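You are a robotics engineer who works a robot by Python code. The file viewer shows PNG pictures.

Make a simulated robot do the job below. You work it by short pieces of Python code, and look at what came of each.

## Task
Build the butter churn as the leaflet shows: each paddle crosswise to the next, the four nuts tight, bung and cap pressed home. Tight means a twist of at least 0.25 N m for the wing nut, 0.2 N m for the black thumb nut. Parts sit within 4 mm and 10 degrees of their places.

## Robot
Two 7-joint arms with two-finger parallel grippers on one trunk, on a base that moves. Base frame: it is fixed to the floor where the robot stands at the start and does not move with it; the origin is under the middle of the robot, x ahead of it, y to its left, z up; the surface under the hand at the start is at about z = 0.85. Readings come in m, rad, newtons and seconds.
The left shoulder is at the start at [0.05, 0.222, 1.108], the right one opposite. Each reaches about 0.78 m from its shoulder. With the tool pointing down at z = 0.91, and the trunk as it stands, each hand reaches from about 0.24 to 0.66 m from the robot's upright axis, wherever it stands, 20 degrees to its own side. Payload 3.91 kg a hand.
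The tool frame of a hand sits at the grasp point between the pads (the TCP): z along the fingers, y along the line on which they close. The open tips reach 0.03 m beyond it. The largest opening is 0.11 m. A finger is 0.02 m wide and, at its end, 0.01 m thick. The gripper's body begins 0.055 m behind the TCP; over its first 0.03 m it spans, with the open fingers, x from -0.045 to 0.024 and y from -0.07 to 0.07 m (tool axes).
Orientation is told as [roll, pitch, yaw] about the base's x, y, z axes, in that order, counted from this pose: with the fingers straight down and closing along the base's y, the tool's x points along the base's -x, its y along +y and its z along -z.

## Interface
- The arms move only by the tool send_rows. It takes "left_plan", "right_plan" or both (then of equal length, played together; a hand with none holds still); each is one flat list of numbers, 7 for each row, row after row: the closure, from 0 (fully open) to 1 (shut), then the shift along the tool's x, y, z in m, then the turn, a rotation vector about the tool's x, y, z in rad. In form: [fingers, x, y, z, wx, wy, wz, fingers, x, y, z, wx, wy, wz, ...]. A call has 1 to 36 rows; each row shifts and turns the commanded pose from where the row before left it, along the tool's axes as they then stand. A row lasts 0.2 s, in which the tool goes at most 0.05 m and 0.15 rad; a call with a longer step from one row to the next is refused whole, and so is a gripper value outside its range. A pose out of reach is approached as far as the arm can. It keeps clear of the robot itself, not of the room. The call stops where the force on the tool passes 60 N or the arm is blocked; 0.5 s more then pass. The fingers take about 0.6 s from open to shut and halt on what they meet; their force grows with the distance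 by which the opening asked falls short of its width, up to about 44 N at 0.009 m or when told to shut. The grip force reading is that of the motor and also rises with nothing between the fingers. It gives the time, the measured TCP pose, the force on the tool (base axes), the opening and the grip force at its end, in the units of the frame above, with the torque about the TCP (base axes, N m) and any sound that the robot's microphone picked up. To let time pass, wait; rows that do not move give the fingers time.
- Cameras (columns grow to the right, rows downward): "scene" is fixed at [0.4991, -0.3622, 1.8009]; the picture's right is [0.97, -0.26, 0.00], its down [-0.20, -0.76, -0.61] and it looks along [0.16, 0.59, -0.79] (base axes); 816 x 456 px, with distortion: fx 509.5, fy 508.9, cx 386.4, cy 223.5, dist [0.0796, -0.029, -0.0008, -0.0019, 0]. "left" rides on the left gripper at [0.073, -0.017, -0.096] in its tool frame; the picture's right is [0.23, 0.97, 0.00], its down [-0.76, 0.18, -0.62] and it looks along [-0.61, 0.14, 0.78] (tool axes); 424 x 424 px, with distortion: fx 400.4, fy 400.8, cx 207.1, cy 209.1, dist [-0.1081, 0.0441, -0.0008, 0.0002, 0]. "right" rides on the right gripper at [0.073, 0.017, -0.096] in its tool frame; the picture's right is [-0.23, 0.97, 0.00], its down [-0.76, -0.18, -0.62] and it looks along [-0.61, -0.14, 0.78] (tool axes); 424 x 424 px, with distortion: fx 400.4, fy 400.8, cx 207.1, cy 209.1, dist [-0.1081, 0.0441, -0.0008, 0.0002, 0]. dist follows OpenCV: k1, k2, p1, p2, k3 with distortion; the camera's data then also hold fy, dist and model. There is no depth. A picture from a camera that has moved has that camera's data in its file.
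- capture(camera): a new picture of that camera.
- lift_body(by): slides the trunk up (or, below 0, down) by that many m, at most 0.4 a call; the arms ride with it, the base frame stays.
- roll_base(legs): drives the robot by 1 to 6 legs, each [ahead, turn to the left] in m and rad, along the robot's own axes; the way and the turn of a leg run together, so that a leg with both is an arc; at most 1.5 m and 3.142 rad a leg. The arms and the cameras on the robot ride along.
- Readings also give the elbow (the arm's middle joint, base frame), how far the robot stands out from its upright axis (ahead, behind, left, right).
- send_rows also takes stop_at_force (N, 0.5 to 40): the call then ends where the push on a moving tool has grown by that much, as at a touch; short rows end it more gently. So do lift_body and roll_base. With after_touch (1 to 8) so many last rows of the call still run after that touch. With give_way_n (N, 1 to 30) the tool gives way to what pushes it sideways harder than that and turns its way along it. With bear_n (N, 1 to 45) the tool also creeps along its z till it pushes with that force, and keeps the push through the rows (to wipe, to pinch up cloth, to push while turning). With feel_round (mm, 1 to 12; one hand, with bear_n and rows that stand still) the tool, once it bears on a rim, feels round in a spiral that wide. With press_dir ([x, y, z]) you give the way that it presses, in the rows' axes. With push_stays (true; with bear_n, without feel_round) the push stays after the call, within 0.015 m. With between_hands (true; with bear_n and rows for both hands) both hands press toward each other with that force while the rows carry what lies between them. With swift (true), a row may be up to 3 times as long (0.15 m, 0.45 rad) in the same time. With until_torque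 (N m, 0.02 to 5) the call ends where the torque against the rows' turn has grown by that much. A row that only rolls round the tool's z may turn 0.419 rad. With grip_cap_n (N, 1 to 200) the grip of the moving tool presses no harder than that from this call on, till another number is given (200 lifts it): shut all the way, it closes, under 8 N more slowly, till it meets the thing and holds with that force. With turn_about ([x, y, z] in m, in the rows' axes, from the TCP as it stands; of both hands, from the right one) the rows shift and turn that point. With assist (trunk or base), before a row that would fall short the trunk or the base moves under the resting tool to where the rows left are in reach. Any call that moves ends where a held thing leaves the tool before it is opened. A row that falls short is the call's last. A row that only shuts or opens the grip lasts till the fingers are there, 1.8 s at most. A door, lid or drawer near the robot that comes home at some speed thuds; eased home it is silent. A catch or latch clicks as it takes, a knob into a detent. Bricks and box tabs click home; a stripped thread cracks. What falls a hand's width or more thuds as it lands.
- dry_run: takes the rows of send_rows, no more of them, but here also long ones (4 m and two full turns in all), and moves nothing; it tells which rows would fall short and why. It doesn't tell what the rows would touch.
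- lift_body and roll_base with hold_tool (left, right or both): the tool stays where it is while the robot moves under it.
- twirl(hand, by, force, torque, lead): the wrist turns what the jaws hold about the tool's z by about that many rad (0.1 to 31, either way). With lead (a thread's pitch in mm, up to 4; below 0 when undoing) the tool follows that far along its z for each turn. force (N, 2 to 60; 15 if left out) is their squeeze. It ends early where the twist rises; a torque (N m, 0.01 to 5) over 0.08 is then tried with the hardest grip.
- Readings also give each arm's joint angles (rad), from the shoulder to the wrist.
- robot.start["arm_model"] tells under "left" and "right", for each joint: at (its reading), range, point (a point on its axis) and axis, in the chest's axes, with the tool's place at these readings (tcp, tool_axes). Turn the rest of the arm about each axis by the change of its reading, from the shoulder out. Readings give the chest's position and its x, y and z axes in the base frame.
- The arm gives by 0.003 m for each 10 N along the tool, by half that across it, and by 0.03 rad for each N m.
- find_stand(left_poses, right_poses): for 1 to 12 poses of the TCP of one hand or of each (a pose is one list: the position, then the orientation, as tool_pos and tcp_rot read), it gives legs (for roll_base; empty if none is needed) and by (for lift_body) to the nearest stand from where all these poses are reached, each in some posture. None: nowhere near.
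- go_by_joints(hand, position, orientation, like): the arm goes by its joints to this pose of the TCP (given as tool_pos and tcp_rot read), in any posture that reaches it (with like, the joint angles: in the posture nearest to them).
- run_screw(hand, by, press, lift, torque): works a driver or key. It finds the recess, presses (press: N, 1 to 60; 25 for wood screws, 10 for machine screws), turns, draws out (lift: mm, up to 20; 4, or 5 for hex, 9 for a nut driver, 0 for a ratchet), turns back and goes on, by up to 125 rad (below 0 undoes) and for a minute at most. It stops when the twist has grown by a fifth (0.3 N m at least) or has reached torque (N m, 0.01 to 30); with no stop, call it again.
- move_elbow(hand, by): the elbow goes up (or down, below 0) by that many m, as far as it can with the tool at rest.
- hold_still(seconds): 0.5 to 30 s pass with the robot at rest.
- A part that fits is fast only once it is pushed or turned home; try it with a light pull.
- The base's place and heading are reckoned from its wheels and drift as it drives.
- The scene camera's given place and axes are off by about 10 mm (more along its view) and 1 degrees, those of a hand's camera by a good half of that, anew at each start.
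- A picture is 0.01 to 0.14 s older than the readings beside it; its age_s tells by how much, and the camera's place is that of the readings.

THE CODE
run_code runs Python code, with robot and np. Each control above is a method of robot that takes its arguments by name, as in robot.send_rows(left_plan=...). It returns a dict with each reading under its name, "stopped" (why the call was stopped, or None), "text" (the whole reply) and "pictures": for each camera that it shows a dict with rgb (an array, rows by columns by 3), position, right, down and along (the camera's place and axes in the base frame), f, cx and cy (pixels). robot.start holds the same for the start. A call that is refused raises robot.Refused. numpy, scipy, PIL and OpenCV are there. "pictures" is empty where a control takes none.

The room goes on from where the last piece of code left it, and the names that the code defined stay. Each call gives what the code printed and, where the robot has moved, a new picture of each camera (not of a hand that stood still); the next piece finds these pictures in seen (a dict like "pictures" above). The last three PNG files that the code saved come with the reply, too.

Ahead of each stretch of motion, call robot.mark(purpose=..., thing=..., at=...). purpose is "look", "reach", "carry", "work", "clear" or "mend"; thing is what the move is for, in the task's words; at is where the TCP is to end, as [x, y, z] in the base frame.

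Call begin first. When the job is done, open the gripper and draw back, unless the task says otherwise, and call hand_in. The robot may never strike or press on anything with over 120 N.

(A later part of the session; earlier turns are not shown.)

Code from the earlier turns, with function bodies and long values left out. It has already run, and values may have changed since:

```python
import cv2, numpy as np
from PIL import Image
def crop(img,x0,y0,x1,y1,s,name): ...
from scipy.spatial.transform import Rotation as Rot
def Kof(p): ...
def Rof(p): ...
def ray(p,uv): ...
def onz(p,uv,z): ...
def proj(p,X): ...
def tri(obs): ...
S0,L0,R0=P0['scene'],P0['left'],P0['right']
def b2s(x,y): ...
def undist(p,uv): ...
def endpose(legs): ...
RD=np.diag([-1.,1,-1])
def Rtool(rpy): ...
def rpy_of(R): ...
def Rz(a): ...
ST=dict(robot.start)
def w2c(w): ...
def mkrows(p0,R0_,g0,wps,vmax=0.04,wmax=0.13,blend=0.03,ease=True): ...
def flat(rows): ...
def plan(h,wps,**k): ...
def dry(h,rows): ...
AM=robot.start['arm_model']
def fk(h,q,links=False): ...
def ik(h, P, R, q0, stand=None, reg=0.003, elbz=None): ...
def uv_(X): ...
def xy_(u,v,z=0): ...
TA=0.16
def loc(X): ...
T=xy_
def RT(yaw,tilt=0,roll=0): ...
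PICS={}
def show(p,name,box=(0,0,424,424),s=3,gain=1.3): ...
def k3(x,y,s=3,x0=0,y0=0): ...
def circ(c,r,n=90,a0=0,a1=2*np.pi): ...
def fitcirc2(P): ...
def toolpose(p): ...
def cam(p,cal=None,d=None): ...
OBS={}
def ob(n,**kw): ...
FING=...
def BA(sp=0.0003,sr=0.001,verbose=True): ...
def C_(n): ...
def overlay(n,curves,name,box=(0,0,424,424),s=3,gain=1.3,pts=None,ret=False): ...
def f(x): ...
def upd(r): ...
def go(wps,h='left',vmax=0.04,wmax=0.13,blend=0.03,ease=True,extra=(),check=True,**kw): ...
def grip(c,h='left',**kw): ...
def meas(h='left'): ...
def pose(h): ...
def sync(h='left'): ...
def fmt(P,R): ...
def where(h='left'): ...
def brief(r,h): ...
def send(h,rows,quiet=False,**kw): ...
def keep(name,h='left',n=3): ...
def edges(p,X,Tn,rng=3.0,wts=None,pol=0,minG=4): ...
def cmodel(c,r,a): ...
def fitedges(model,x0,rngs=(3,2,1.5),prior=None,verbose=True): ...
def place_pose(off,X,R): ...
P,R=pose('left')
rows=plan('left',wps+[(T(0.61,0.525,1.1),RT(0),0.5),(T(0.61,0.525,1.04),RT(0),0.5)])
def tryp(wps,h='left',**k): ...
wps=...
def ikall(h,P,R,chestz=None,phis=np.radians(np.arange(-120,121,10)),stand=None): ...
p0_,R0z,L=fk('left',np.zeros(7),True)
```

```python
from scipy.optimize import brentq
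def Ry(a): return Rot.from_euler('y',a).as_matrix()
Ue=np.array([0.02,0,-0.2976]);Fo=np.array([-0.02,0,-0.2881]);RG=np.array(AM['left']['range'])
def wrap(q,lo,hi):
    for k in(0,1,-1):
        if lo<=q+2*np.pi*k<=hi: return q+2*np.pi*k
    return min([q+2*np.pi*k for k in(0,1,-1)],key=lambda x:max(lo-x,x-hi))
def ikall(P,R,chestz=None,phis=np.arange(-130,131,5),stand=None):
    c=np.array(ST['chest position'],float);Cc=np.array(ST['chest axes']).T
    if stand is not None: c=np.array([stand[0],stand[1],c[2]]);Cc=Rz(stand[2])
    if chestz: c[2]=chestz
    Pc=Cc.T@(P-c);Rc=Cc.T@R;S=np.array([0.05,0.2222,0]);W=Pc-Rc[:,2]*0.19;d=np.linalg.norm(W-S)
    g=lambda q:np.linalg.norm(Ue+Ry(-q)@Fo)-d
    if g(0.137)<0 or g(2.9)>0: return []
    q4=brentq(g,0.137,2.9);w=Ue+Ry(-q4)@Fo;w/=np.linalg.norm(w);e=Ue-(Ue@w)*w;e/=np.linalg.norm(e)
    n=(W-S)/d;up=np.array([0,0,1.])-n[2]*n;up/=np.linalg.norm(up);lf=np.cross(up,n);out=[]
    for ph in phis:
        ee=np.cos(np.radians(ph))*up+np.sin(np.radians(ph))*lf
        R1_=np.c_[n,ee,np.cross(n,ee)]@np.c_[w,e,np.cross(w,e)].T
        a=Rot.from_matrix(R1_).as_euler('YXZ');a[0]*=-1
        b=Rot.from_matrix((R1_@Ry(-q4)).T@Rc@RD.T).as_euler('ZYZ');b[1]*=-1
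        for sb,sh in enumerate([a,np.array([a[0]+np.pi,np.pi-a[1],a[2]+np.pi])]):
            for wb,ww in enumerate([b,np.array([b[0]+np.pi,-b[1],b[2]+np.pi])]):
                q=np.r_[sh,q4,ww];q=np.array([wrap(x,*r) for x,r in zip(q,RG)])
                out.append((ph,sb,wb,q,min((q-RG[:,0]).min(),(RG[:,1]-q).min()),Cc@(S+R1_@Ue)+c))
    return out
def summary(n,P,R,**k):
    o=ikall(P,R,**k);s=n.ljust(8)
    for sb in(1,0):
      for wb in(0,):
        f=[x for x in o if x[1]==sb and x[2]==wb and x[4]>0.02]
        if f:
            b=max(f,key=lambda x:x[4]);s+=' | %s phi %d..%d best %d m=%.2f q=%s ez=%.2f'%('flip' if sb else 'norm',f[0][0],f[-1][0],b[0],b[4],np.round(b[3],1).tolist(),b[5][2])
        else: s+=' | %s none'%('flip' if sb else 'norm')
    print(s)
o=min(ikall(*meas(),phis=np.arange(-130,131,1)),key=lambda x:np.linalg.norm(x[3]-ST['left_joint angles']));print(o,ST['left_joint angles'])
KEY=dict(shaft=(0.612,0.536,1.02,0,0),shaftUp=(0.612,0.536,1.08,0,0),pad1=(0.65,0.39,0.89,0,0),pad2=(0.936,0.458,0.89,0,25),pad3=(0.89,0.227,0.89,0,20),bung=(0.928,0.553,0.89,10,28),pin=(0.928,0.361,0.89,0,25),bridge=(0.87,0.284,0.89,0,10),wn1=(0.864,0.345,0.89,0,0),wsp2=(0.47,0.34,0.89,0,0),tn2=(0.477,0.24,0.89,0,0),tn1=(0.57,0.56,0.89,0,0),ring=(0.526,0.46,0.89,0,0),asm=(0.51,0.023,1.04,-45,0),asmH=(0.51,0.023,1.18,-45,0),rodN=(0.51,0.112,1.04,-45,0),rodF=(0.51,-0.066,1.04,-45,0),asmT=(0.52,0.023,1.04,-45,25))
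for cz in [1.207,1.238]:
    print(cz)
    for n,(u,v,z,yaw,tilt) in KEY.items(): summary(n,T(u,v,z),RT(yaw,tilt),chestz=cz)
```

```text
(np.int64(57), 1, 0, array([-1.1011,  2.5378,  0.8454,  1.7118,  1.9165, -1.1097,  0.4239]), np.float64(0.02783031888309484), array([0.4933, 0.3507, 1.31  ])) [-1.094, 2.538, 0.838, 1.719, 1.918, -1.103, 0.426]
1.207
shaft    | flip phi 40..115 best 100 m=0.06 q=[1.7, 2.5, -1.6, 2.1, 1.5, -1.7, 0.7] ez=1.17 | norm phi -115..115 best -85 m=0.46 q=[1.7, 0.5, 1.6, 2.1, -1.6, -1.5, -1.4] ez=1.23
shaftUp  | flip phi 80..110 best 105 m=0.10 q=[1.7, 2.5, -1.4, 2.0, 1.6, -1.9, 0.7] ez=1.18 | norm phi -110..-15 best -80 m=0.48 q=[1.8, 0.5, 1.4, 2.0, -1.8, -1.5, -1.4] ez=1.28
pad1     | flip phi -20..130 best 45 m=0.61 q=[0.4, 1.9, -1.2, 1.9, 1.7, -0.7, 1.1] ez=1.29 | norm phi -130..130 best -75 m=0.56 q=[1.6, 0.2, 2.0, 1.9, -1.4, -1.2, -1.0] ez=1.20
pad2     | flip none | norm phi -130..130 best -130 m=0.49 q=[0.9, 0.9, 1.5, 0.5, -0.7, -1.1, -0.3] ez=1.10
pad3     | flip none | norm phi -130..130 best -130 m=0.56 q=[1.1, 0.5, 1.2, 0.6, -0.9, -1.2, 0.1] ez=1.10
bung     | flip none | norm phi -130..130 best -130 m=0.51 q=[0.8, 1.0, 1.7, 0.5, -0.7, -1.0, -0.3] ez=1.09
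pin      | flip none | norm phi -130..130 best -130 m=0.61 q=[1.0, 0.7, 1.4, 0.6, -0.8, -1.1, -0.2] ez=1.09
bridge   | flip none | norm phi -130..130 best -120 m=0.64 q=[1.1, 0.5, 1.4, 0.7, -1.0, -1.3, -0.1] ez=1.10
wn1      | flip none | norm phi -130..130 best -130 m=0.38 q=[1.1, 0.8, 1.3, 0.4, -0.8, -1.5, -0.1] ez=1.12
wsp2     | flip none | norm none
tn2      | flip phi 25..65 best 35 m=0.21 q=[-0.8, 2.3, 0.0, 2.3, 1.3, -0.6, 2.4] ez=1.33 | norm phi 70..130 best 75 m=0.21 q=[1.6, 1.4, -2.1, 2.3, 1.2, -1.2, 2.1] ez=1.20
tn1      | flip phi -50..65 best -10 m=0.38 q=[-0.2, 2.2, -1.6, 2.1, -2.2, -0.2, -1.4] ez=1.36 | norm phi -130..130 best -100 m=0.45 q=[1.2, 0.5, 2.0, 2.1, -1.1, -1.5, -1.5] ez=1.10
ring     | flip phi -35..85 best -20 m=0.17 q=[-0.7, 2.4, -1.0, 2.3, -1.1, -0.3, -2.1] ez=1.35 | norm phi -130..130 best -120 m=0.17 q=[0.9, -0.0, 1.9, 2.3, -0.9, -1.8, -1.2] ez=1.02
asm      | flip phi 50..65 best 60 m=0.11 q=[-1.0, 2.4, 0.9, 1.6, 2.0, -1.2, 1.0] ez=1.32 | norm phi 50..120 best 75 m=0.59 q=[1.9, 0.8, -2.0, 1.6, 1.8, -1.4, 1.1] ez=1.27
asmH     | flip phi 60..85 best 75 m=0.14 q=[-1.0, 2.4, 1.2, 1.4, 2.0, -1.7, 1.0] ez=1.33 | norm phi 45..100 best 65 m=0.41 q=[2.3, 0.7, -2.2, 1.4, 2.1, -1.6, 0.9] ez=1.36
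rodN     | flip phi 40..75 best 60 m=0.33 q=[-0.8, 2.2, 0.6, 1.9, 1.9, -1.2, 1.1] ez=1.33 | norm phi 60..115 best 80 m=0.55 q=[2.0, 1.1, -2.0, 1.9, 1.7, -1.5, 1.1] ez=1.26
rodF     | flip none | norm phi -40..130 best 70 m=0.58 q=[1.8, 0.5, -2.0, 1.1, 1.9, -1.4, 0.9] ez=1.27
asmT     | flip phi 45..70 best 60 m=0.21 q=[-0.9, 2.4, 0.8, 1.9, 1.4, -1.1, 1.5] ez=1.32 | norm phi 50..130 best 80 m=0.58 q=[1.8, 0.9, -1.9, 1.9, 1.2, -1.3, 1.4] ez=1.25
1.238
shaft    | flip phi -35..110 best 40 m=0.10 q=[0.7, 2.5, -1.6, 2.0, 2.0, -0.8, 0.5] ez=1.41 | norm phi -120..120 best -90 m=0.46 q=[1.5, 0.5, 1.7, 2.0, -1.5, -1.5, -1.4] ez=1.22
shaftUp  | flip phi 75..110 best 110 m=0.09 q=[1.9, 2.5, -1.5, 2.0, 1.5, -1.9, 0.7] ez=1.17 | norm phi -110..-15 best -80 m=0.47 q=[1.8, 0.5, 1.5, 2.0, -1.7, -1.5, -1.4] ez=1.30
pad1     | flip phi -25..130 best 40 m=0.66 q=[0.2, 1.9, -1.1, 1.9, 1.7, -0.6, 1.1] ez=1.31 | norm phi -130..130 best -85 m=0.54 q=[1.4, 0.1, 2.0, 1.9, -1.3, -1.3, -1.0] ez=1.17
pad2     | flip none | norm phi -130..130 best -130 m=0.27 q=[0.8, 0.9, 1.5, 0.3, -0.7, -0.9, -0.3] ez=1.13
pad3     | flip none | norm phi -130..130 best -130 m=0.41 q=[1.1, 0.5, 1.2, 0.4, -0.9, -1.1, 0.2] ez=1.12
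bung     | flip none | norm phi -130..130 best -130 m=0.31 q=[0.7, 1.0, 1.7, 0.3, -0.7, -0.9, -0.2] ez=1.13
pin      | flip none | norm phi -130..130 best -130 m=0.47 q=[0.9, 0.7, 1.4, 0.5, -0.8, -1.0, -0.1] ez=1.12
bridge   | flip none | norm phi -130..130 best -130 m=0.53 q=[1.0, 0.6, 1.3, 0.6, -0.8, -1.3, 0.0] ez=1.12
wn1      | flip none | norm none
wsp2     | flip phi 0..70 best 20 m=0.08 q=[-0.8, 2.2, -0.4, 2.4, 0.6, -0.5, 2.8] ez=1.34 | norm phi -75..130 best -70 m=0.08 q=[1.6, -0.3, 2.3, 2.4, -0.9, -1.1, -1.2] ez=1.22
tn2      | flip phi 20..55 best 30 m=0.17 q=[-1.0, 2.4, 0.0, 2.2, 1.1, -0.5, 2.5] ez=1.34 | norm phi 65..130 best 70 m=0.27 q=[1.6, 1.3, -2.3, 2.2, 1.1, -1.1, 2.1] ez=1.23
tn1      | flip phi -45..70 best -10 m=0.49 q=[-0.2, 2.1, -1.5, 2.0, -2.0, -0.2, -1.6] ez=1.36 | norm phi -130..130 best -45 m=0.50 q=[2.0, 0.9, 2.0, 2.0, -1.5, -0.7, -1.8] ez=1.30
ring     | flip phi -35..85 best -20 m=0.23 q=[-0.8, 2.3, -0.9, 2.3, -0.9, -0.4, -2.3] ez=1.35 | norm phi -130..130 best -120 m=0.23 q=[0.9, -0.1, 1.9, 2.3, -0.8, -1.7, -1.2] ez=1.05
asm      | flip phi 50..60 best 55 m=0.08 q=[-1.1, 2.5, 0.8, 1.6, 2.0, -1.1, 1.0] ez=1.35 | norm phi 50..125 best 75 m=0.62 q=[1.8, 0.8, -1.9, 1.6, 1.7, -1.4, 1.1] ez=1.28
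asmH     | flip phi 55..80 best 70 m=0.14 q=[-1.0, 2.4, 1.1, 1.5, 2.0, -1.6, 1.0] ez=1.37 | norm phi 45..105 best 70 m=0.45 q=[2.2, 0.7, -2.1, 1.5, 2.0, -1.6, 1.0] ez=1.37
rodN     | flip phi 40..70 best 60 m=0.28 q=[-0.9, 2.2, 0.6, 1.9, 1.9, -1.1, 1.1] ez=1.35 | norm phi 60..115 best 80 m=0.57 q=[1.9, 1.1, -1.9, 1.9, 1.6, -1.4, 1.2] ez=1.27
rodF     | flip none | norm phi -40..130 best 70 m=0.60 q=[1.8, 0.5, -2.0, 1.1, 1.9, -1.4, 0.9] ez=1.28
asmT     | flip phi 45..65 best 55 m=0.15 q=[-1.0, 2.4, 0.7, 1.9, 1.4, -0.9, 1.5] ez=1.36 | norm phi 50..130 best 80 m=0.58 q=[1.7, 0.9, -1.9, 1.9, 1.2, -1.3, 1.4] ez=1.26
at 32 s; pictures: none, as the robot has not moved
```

```python
P,R=pose('left')
for via in [(0.56,0.25,1.16),(0.52,0.25,1.16),(0.60,0.28,1.16),(0.52,0.25,1.1),(0.48,0.22,1.1)]:
 for (u,v,z,yw) in [(0.60,0.50,1.09,0),(0.612,0.536,1.075,0)]:
  wps=[(P+[0,0,-0.001],R,w2c(0.028),0.0005),(P+[0,0,0.08],RT(-90),w2c(0.03)),(T(*via),RT(-45),w2c(0.05)),(T(u,v,z),RT(yw),w2c(0.06))]
  print(via,u,v,z,end=' ');tryp(wps+[(T(0.612,0.536,1.07),RT(yw),0.5),(T(0.612,0.536,1.02),RT(yw),0.5)])
```

```text
(0.56, 0.25, 1.16) 0.6 0.5 1.09 21 every row is in reach
(0.56, 0.25, 1.16) 0.612 0.536 1.075 21 every row is in reach
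(0.52, 0.25, 1.16) 0.6 0.5 1.09 21 every row is in reach
(0.52, 0.25, 1.16) 0.612 0.536 1.075 21 every row is in reach
(0.6, 0.28, 1.16) 0.6 0.5 1.09 22 every row is in reach
(0.6, 0.28, 1.16) 0.612 0.536 1.075 21 every row is in reach
(0.52, 0.25, 1.1) 0.6 0.5 1.09 20 left hand would fall short: row 15, 16, 17 (row 15: joint 1, 6 at its end (1 is at the shoulder); short by 0.041 m and 0.122 rad; another posture of the arm reaches the last pose; with assist the robot looks for a place from which
(0.52, 0.25, 1.1) 0.612 0.536 1.075 20 left hand would fall short: row 15, 16, 17 (row 15: joint 1, 6 at its end (1 is at the shoulder); short by 0.021 m and 0.052 rad; another posture of the arm reaches the last pose; with assist the robot looks for a place from which
(0.48, 0.22, 1.1) 0.6 0.5 1.09 22 left hand would fall short: row 16, 17, 18, 19 (row 16: joint 1, 6 at its end (1 is at the shoulder); short by 0.017 m and 0.035 rad; another posture of the arm reaches the last pose; with assist the robot looks for a place from w
(0.48, 0.22, 1.1) 0.612 0.536 1.075 22 left hand would fall short: row 17, 18, 19 (row 17: joint 1, 6 at its end (1 is at the shoulder); short by 0.039 m and 0.087 rad; another posture of the arm reaches the last pose; with assist the robot looks for a place from which
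at 32 s; pictures: scene
```

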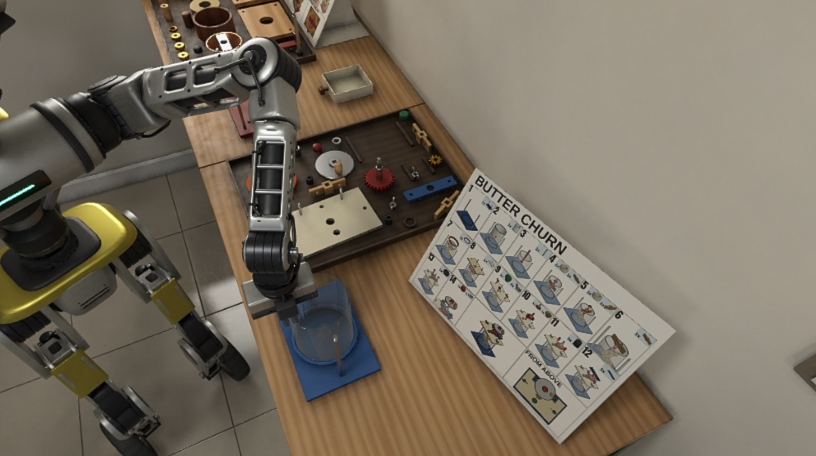

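```python
robot.mark(purpose='clear',thing='jar',at=list(P+[0,0,0.08]))
r=send('left',[[w2c(0.026),0,0,0.001,0,0,0],[w2c(0.026),0,0,0,0,0,0]])
P,R=pose('left')
robot.mark(purpose='reach',thing='shaft',at=list(T(0.612,0.536,1.02)))
r=go([(P+[0,0,0.08],RT(-90),w2c(0.03)),(T(0.56,0.25,1.16),RT(-45),w2c(0.05)),(T(0.595,0.515,1.09),RT(0),w2c(0.06))],extra=[[w2c(0.06),0,0,0,0,0,0]])
p=keep('sh0');show(p,'a.png')
```

```text
t=33.2 left F [ 0.6  0.1 -0.6] T [0.02 0.02 0.01] w 0.0256 gf 0.1 elb [0.54 0.27 1.31] q [-1.101, 2.541, 0.836, 1.714, 1.916, -1.098, 0.426] chest z 1.2072 stopped: None
t=38.2 left F [-0.2  0.4  0.1] T [ 0.01 -0.01  0.01] w 0.0596 gf 0.0 elb [0.36 0.69 1.28] q [1.29, 2.557, -1.285, 2.122, 1.84, -1.55, 0.721] chest z 1.2057 stopped: None
   cmd  [0.595 0.515 1.09 ] roll 0.00 tilt -0.00 yaw 0.00
   read [0.5928 0.5152 1.0874] roll -0.46 tilt 0.17 yaw 0.46
   cam  [0.5923 0.5141 1.0879] roll -0.36 tilt 0.20 yaw 0.41
at 38 s; pictures: scene, left, a.png
```

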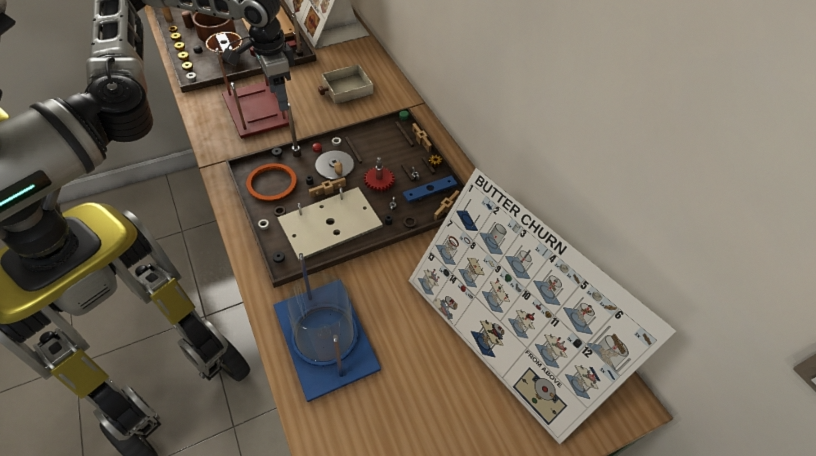

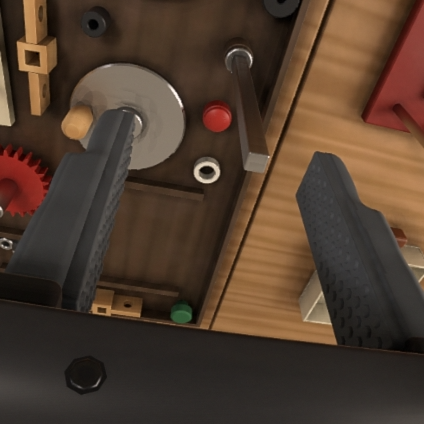

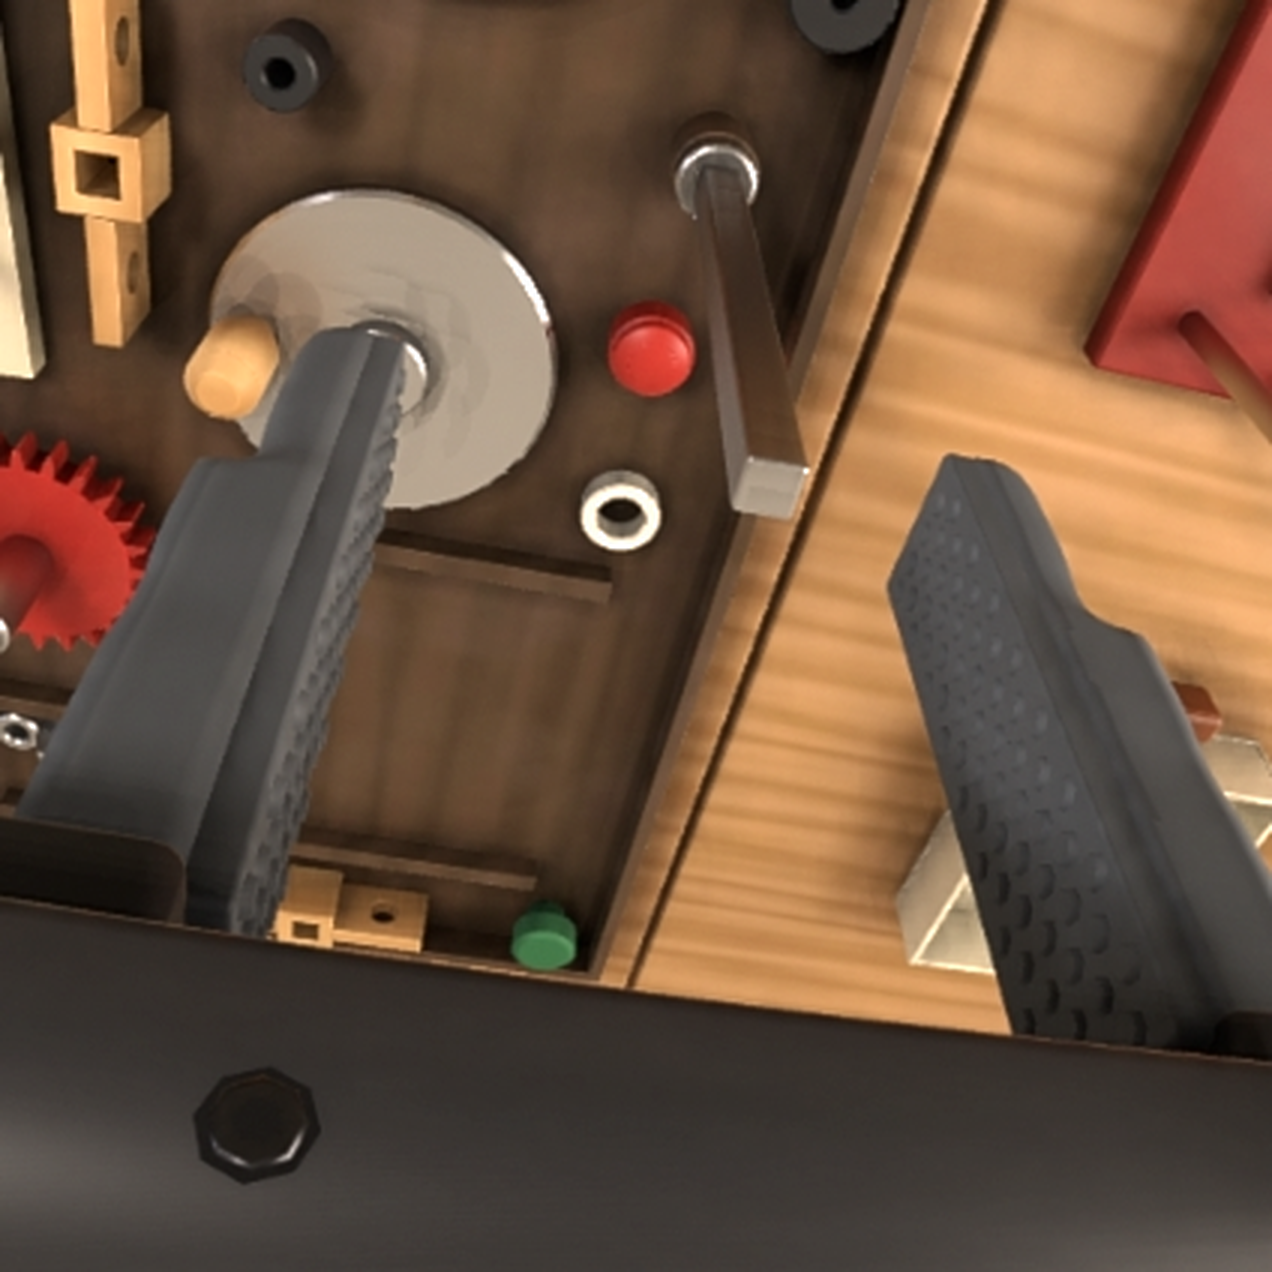

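```python
def mcirc(p,c,r,amask=None,rngs=(3,2,1.5),fixr=False,n=60,verbose=False,**o):
    a=np.linspace(0,2*np.pi,n,endpoint=False);z=c[2]
    if amask is not None: a=a[amask(proj(p,cmodel(c,r,a)[0]),np.degrees(a)-np.degrees(TA))]
    x,pts=fitedges(lambda x:[(p,*cmodel([x[0],x[1],z],x[2],a),o)],[c[0],c[1],r],rngs=rngs,verbose=verbose,prior=(lambda y:np.array([(y[2]-r)/1e-5])) if fixr else None)
    return np.array([x[0],x[1],z]),x[2],pts
def rect(c,lx,ly,yaw,n=8,sides=(0,1,2,3),m=0.2):
    Rm=Rz(yaw);K=np.array([[1,-1,0],[1,1,0],[-1,1,0],[-1,-1,0],[1,-1,0]])*[lx/2,ly/2,0]
    t=np.linspace(m,1-m,n)[:,None];X=[];Tn=[]
    for i in sides:
        X.append(K[i]+t*(K[i+1]-K[i]));d=K[i+1]-K[i];Tn.append(np.tile(d/np.linalg.norm(d),(n,1)))
    return np.vstack(X)@Rm.T+c,np.vstack(Tn)@Rm.T
def msq(p,c,l,yaw,rngs=(3,2,1.5),verbose=False,**o):
    z=c[2]
    x,pts=fitedges(lambda x:[(p,*rect([x[0],x[1],z],x[2],x[2],x[3]*30),o)],[c[0],c[1],l,yaw/30],rngs=rngs,verbose=verbose)
    return np.array([x[0],x[1],z]),x[2],x[3]*30,pts
def obp(n,k,X): OBS.setdefault(n,{})[k]=tuple(proj(C_(k),X))
W=[.33,.33,.33]
sh0=C_('sh0');s1=C_('s1')
for k,q in [('s1',(1057,390)),('sh0',(621,514))]:
    c,r_,pts=mcirc(C_(k),onz(C_(k),k3(*q),0.868),0.007,wts=W,pol=1);print(k,'wsp1 hole',uv_(c),r_);obp('wsp1',k,c)
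    c,r_,pts=mcirc(C_(k),c,0.012,wts=W,pol=-1);print(k,'wsp1 outer',uv_(c),r_)
for k,q in [('s1',(651,90)),('sh0',(97,176))]:
    c,l,yw,pts=msq(C_(k),onz(C_(k),k3(*q),0.881),0.0095,TA,wts=W,pol=1);print(k,'pad1 hole',uv_(c),l,np.degrees(yw-TA));obp('p1h',k,c)
for k,q in [('s1',(862,243)),('sh0',(382,350))]:
    c,r_,pts=mcirc(C_(k),onz(C_(k),k3(*q),0.865),0.046,rngs=(4,2,1.5));print(k,'wheel',uv_(c),r_)
ob('bung',sh0=(544,947),jar_g=(1110,713));ob('p2h',sh0=(305,930));ob('rC',s1=(1039,472),sh0=(609,602))
ob('wn1',jar_g=(184,316));ob('pin',jar_g=(270,626));ob('rA',jar_g=(435,296));ob('rB',jar_g=(116,264));ob('rD',s2=(232,379),jar_g=(153,529),s1=(424,741))
ob('c2',s0=(327,187),b0=(784,114));ob('c3',b0=(301,565),b1=(486,528),b2=(464,608));ob('c4',b1=(1022,617),b2=(1023,694));ob('leaf',s0=(553,509),b0=(1084,351))
OBS.pop('brc2')
FING+=[(0.0596,1,-1,k3(404,340)),(0.0596,1,1,k3(945,455)),(0.0596,-1,1,k3(888,585)),(0.005,1,-1,k3(657,392)),(0.005,1,1,k3(716,406))]
s=BA(sp=0.0006,sr=0.0015)
```

```text
s1 wsp1 hole [0.7221 0.5376 0.868 ] 0.007451663543097441
s1 wsp1 outer [0.7221 0.5375 0.868 ] 0.011931854109408432
sh0 wsp1 hole [0.7215 0.5379 0.868 ] 0.007444632734981014
sh0 wsp1 outer [0.7214 0.5379 0.868 ] 0.011929973883388165
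s1 pad1 hole [0.6444 0.386  0.881 ] 0.010963580038539008 3.7586763186107057
sh0 pad1 hole [0.644  0.3858 0.881 ] 0.011094724252241086 2.42849790519292
s1 wheel [0.688  0.4597 0.865 ] 0.049504132288136125
sh0 wheel [0.6875 0.46   0.865 ] 0.04945517280090598
cal [-0.0044 -0.0025  0.0072  0.0012  0.0005  0.0027] sd [0.0008 0.0008 0.0008 0.0024 0.0026 0.0017]
finger [-0.0006  0.001  -0.0001  0.0004  0.0001] rms 0.4381320702152739
{'b0': [-0.15, 0.09, 0.1, 0.16, -0.03, -0.3], 'b1': [0.08, -0.31, 0.11, -0.4, -0.05, -0.03], 'b2': [0.04, 0.25, -0.08, 0.28, -0.07, 0.11], 'jar_g': [0.01, 0.34, -0.61, -0.57, 0.14, 0.8], 's0': [0.2, 0.11, 0.02, 0.41, -0.27, 0.28], 's1': [0.0, -0.15, 0.11, 0.1, 0.23, -0.79], 's2': [-0.28, -0.12, 0.1, 0.46, 0.38, -0.74], 'sh0': [0.09, -0.21, 0.19, -0.26, -1.05, 0.03]}
lidhole [0.7017 0.2933 0.8753]
lidcorner [0.7203 0.2325 0.8781]
wn2 [0.7656 0.2765 0.876 ]
brh1 [0.8166 0.2825 0.882 ]
brh [0.8688 0.2838 0.8813]
brc1 [0.8027 0.2679 0.8824]
wn1 [0.8634 0.3441 0.868 ]
pin [0.9286 0.3607 0.8787]
brh2 [0.9259 0.2839 0.8773]
brc3 [0.9404 0.2996 0.8764]
p2c [0.9439 0.4109 0.8781]
p2h [0.9364 0.4577 0.88  ]
bung [0.9295 0.5541 0.8751]
rA [0.8539 0.3913 0.8658]
rB [0.8546 0.3319 0.868 ]
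wsp1 [0.7227 0.5376 0.8667]
p1h [0.6441 0.3857 0.8817]
rC [0.7532 0.541  0.8686]
rD [0.9131 0.3338 0.8693]
c2 [0.5815 0.1317 0.8554]
c3 [ 0.4363 -0.0854  0.8636]
c4 [ 0.5816 -0.0817  0.8652]
leaf [0.7219 0.0724 0.8476]
at 38 s; pictures: none, as the robot has not moved
```

```python
CAL=s.x[:6].copy();sh0=C_('sh0');s1=C_('s1')
X,e=tri([(s1,k3(1207,63)),(sh0,k3(716,183))]);print('collar',uv_(X),e)
for z in [1.02,1.025,1.03]:
    K=onz(sh0,[k3(*q) for q in [(746,457),(807,468),(792,518),(732,508)]],z);print(z,uv_(K.mean(0)),np.linalg.norm(K-np.roll(K,1,0),axis=1))
    c,l,yw,pts=msq(sh0,K.mean(0),0.0098,TA,rngs=(2,1.5));print(uv_(c),l,np.degrees(yw-TA))
show(PICS['sh0'],'a.png',box=(200,20,300,190),s=7,gain=1.8)
```

```text
collar [0.6122 0.5361 0.8808] [array([-0. , -0.2]), array([0. , 0.2])]
1.02 [0.6132 0.5368 1.02  ] [0.0092 0.0095 0.0091 0.0096]
[0.6133 0.5369 1.02  ] 0.009642896467638988 2.702429166110242
1.025 [0.6103 0.5354 1.025 ] [0.0089 0.0092 0.0088 0.0093]
[0.6104 0.5355 1.025 ] 0.009333671200301829 2.6693333912375827
1.03 [0.6074 0.5341 1.03  ] [0.0086 0.0089 0.0085 0.009 ]
[0.6075 0.5342 1.03  ] 0.009024224680289126 2.6618949911372694
at 38 s; pictures: a.png
```

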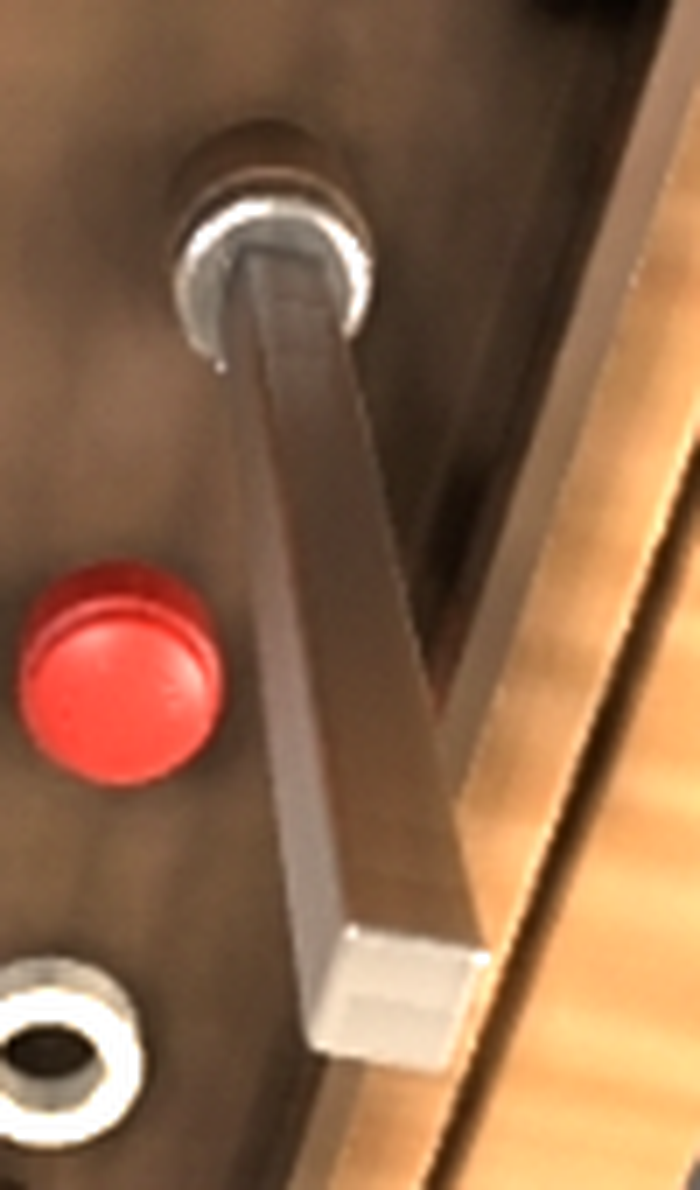

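```python
def still(c,n=1): return [[c,0,0,0,0,0,0]]*n
r=go([(T(0.6122,0.5361,1.06),RT(2.7),w2c(0.04)),(T(0.6122,0.5361,1.017),RT(2.7),w2c(0.028),0.02)],extra=still(w2c(0.028),2))
p=keep('sh1');q=C_('sh1')
overlay('sh1',[rect(T(0.6122,0.5361,1.022),0.01,0.01,TA+0.047,m=0)[0],circ(T(0.6122,0.5361,0.8808),0.0105,30)],'a.png')
print(q['tR'].T@(T(0.6122,0.5361,1.022)-q['tP']))
```

```text
t=40.2 left F [-0.6  0.6  0.6] T [0.04 0.   0.04] w 0.0277 gf 0.0 elb [0.37 0.69 1.26] q [1.363, 2.522, -1.574, 2.061, 1.665, -1.379, 0.7] chest z 1.209 stopped: None
   cmd  [0.6122 0.5361 1.017 ] roll 0.00 tilt -0.00 yaw 2.70
   read [0.6088 0.5375 1.0137] roll -0.23 tilt 0.00 yaw 2.92
   cam  [0.6082 0.5365 1.0126] roll -0.15 tilt 0.08 yaw 3.08
[-0.004  -0.0006 -0.0094]
at 40 s; pictures: scene, left, a.png
```

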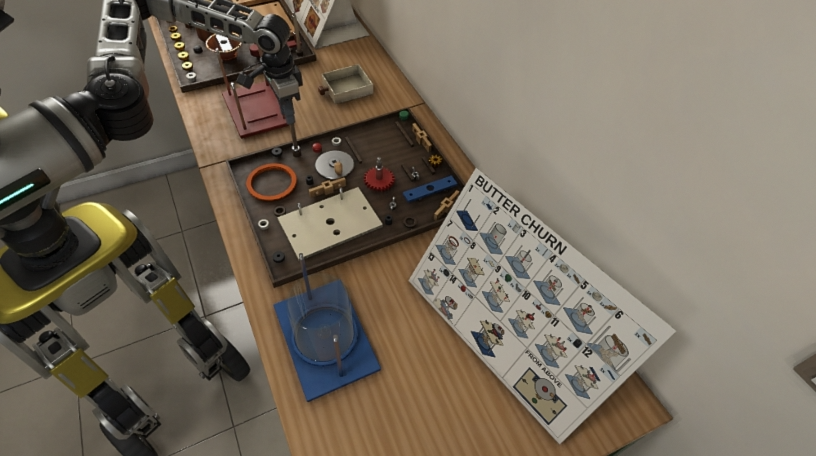

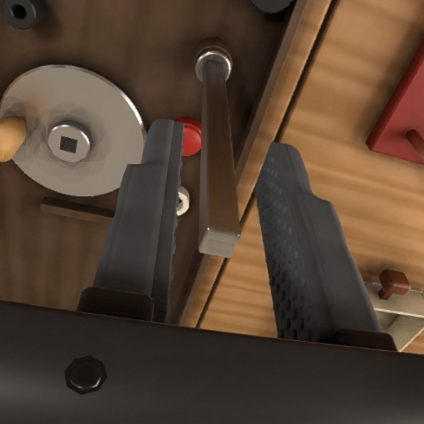

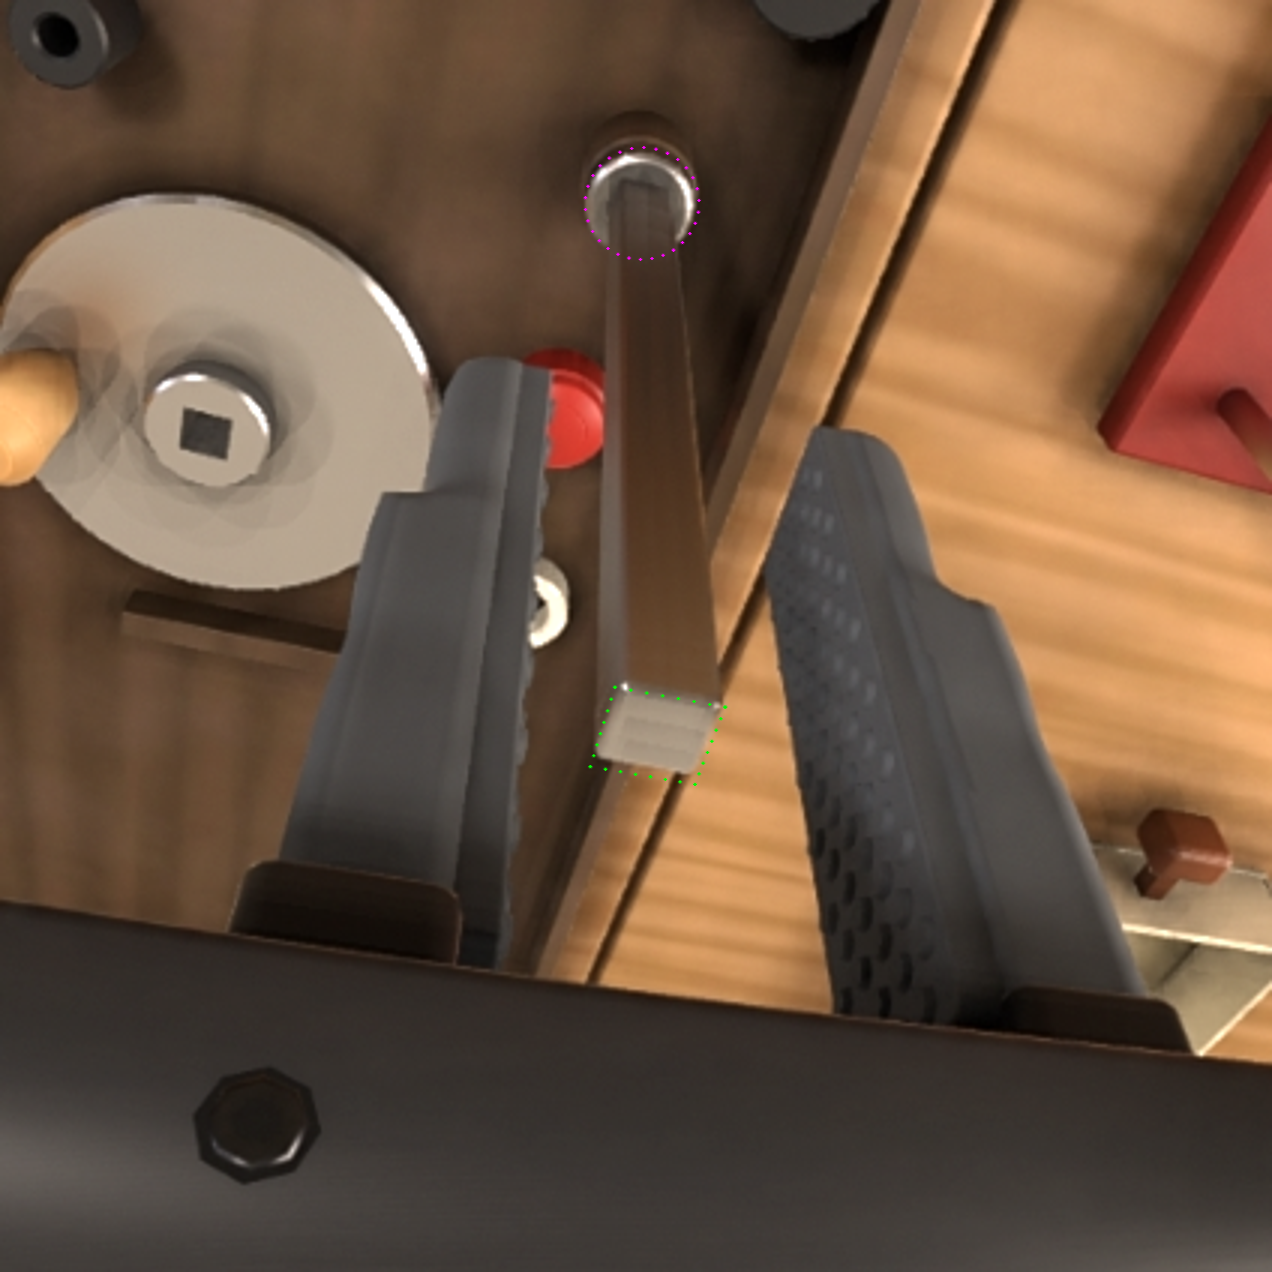

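```python
sync()
r=grip(1.0)
p=keep('sh2')
robot.mark(purpose='carry',thing='shaft',at=list(T(0.51,0.023,1.02)))
P,R=pose('left')
wps=[(P+[0,0,0.04],R,1,0.02),(P+[0,0,0.06],R,1),(T(0.62,0.40,1.15),RT(-25),1),(T(0.53,0.14,1.195),RT(-80),1),(T(0.512,0.045,1.195),RT(-89.3),1)]
tryp(wps+[(T(0.512,0.023,1.18),RT(-89.3),1),(T(0.512,0.023,1.01),RT(-89.3),1)])
show(p,'a.png',box=(140,20,320,290),s=4)
```

```text
t=40.8 left F [ 0.6 -0.4  0.4] T [ 0.01 -0.01  0.01] w 0.0092 gf 43.7 elb [0.37 0.69 1.26] q [1.363, 2.522, -1.574, 2.061, 1.663, -1.379, 0.7] chest z 1.209 stopped: None
23 every row is in reach
at 41 s; pictures: scene, left, a.png
```

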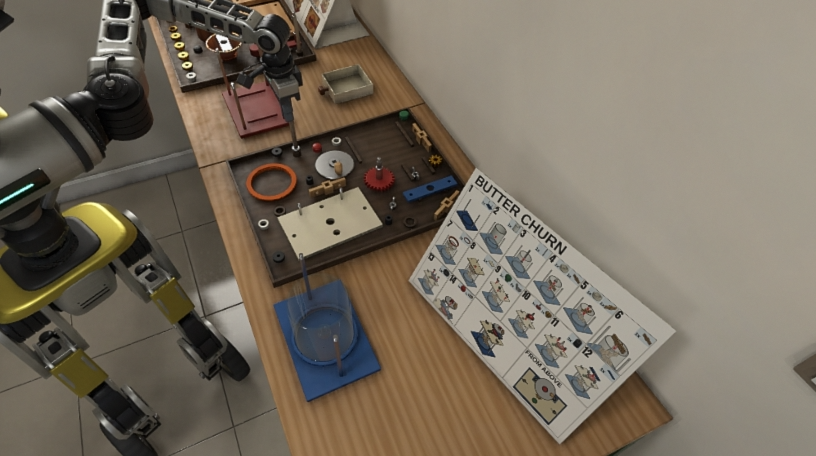

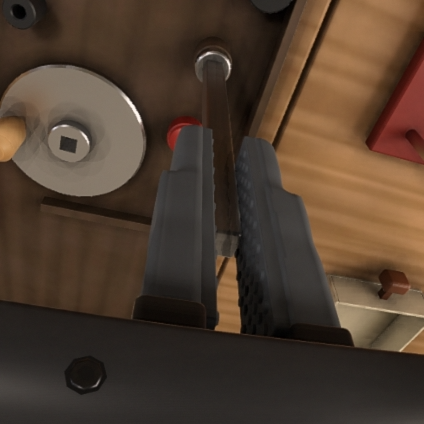

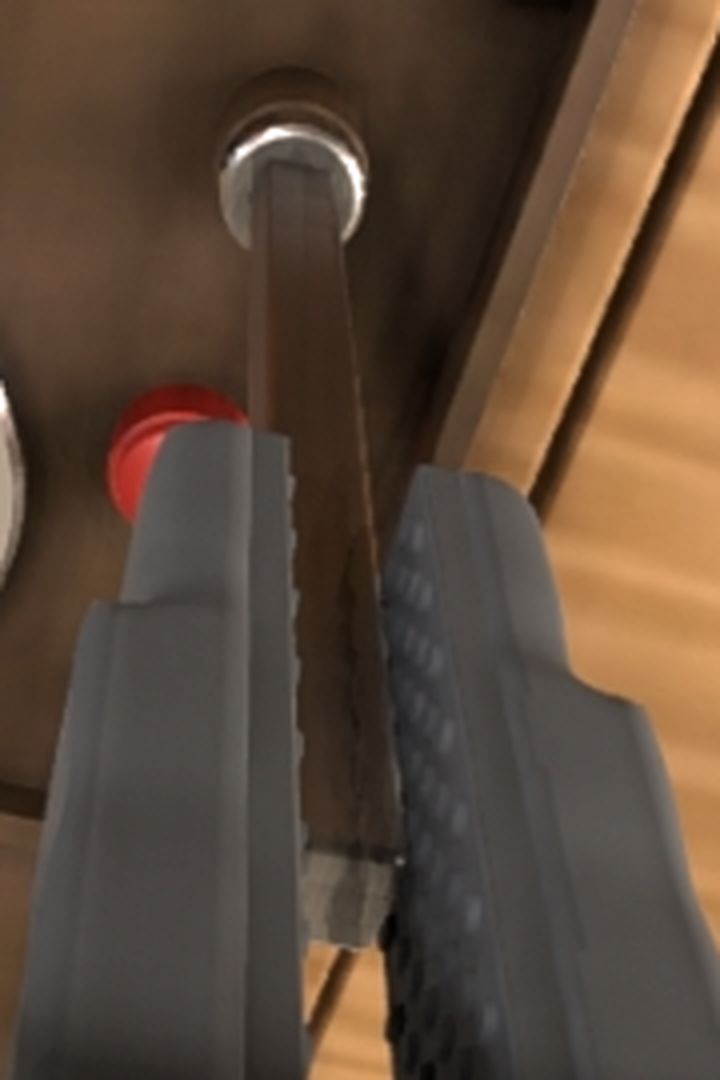

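```python
wps=[(P+[0,0,0.04],R,1,0.02),(P+[0,0,0.06],R,1),(T(0.62,0.40,1.15),RT(-25),1),(T(0.565,0.14,1.19),RT(-75),1),(T(0.52,0.045,1.185),RT(-89.3),1)]
r=go(wps,extra=still(1,1))
p=keep('sh3');q=C_('sh3')
Bc=T(0.5108,0.0218,0.862)
overlay('sh3',[circ(Bc+[0,0,0.14],0.0578),circ(Bc+[0,0,0.01],0.0638),circ(Bc+[0,0,0.018],0.012,30)],'a.png',gain=1.5)
```

```text
t=44.7 left F [-0.4  0.4 -1. ] T [-0.   -0.02  0.  ] w 0.0092 gf 43.4 elb [0.53 0.33 1.38] q [-0.738, 2.45, 0.845, 1.492, 2.19, -1.522, 0.108] chest z 1.2084 stopped: None
   cmd  [0.52  0.045 1.185] roll 0.00 tilt -0.00 yaw -89.30
   read [0.5225 0.0454 1.1829] roll -0.29 tilt -0.06 yaw -89.27
   cam  [0.5227 0.0441 1.1819] roll -0.26 tilt 0.02 yaw -89.22
at 45 s; pictures: scene, left, a.png
```

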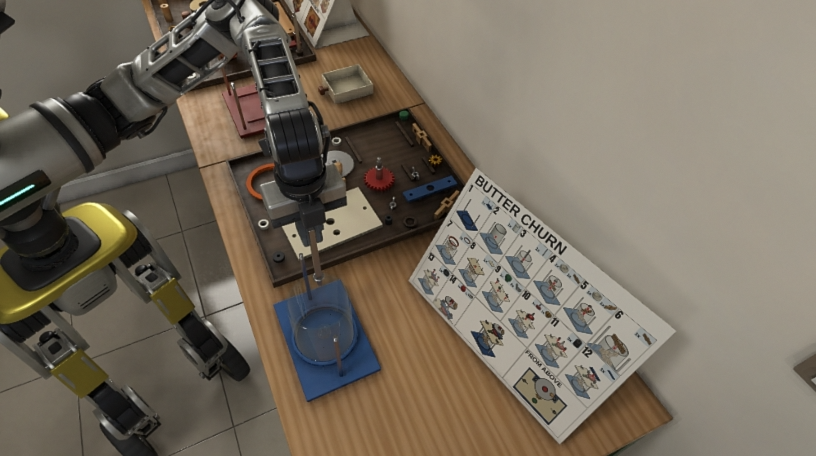

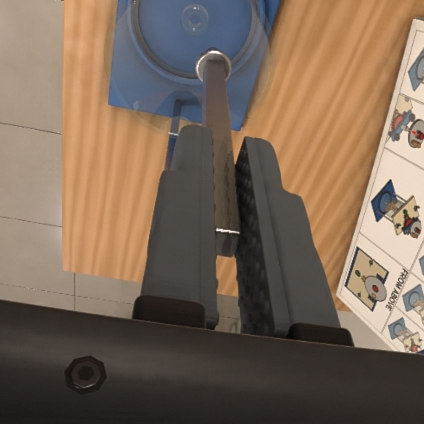

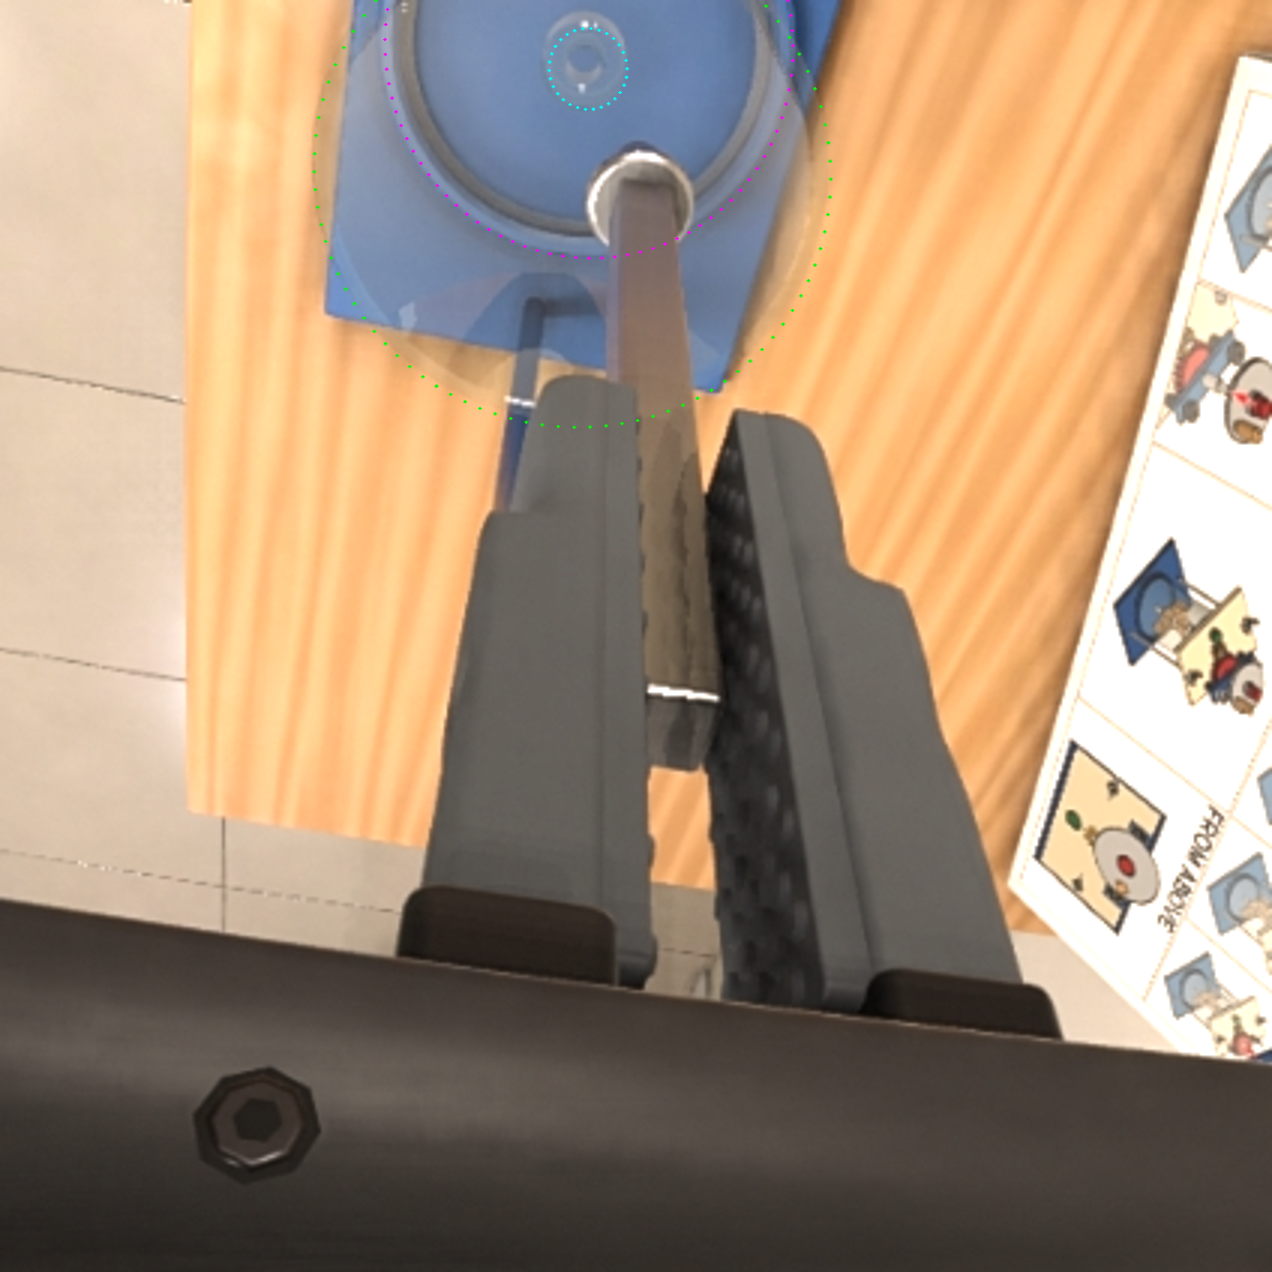

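```python
def zoom(n,name,box,s,lo=None,hi=None):
    p=PICS[n] if isinstance(n,str) else n
    x0,y0,x1,y1=box;a=p['rgb'][y0:y1,x0:x1].astype(float)
    lo=np.percentile(a,1) if lo is None else lo;hi=np.percentile(a,98) if hi is None else hi
    a=np.clip((a-lo)/(hi-lo)*255,0,255).astype(np.uint8)
    Image.fromarray(a).resize(((x1-x0)*s,(y1-y0)*s),Image.BICUBIC).save(name)
zoom('sh3','a.png',(165,0,245,90),12)
zoom('s2','b.png',(255,20,320,85),14)
zoom('jar_g','c.png',(275,50,355,130),12)
```

```text
at 45 s; pictures: a.png, b.png, c.png
```

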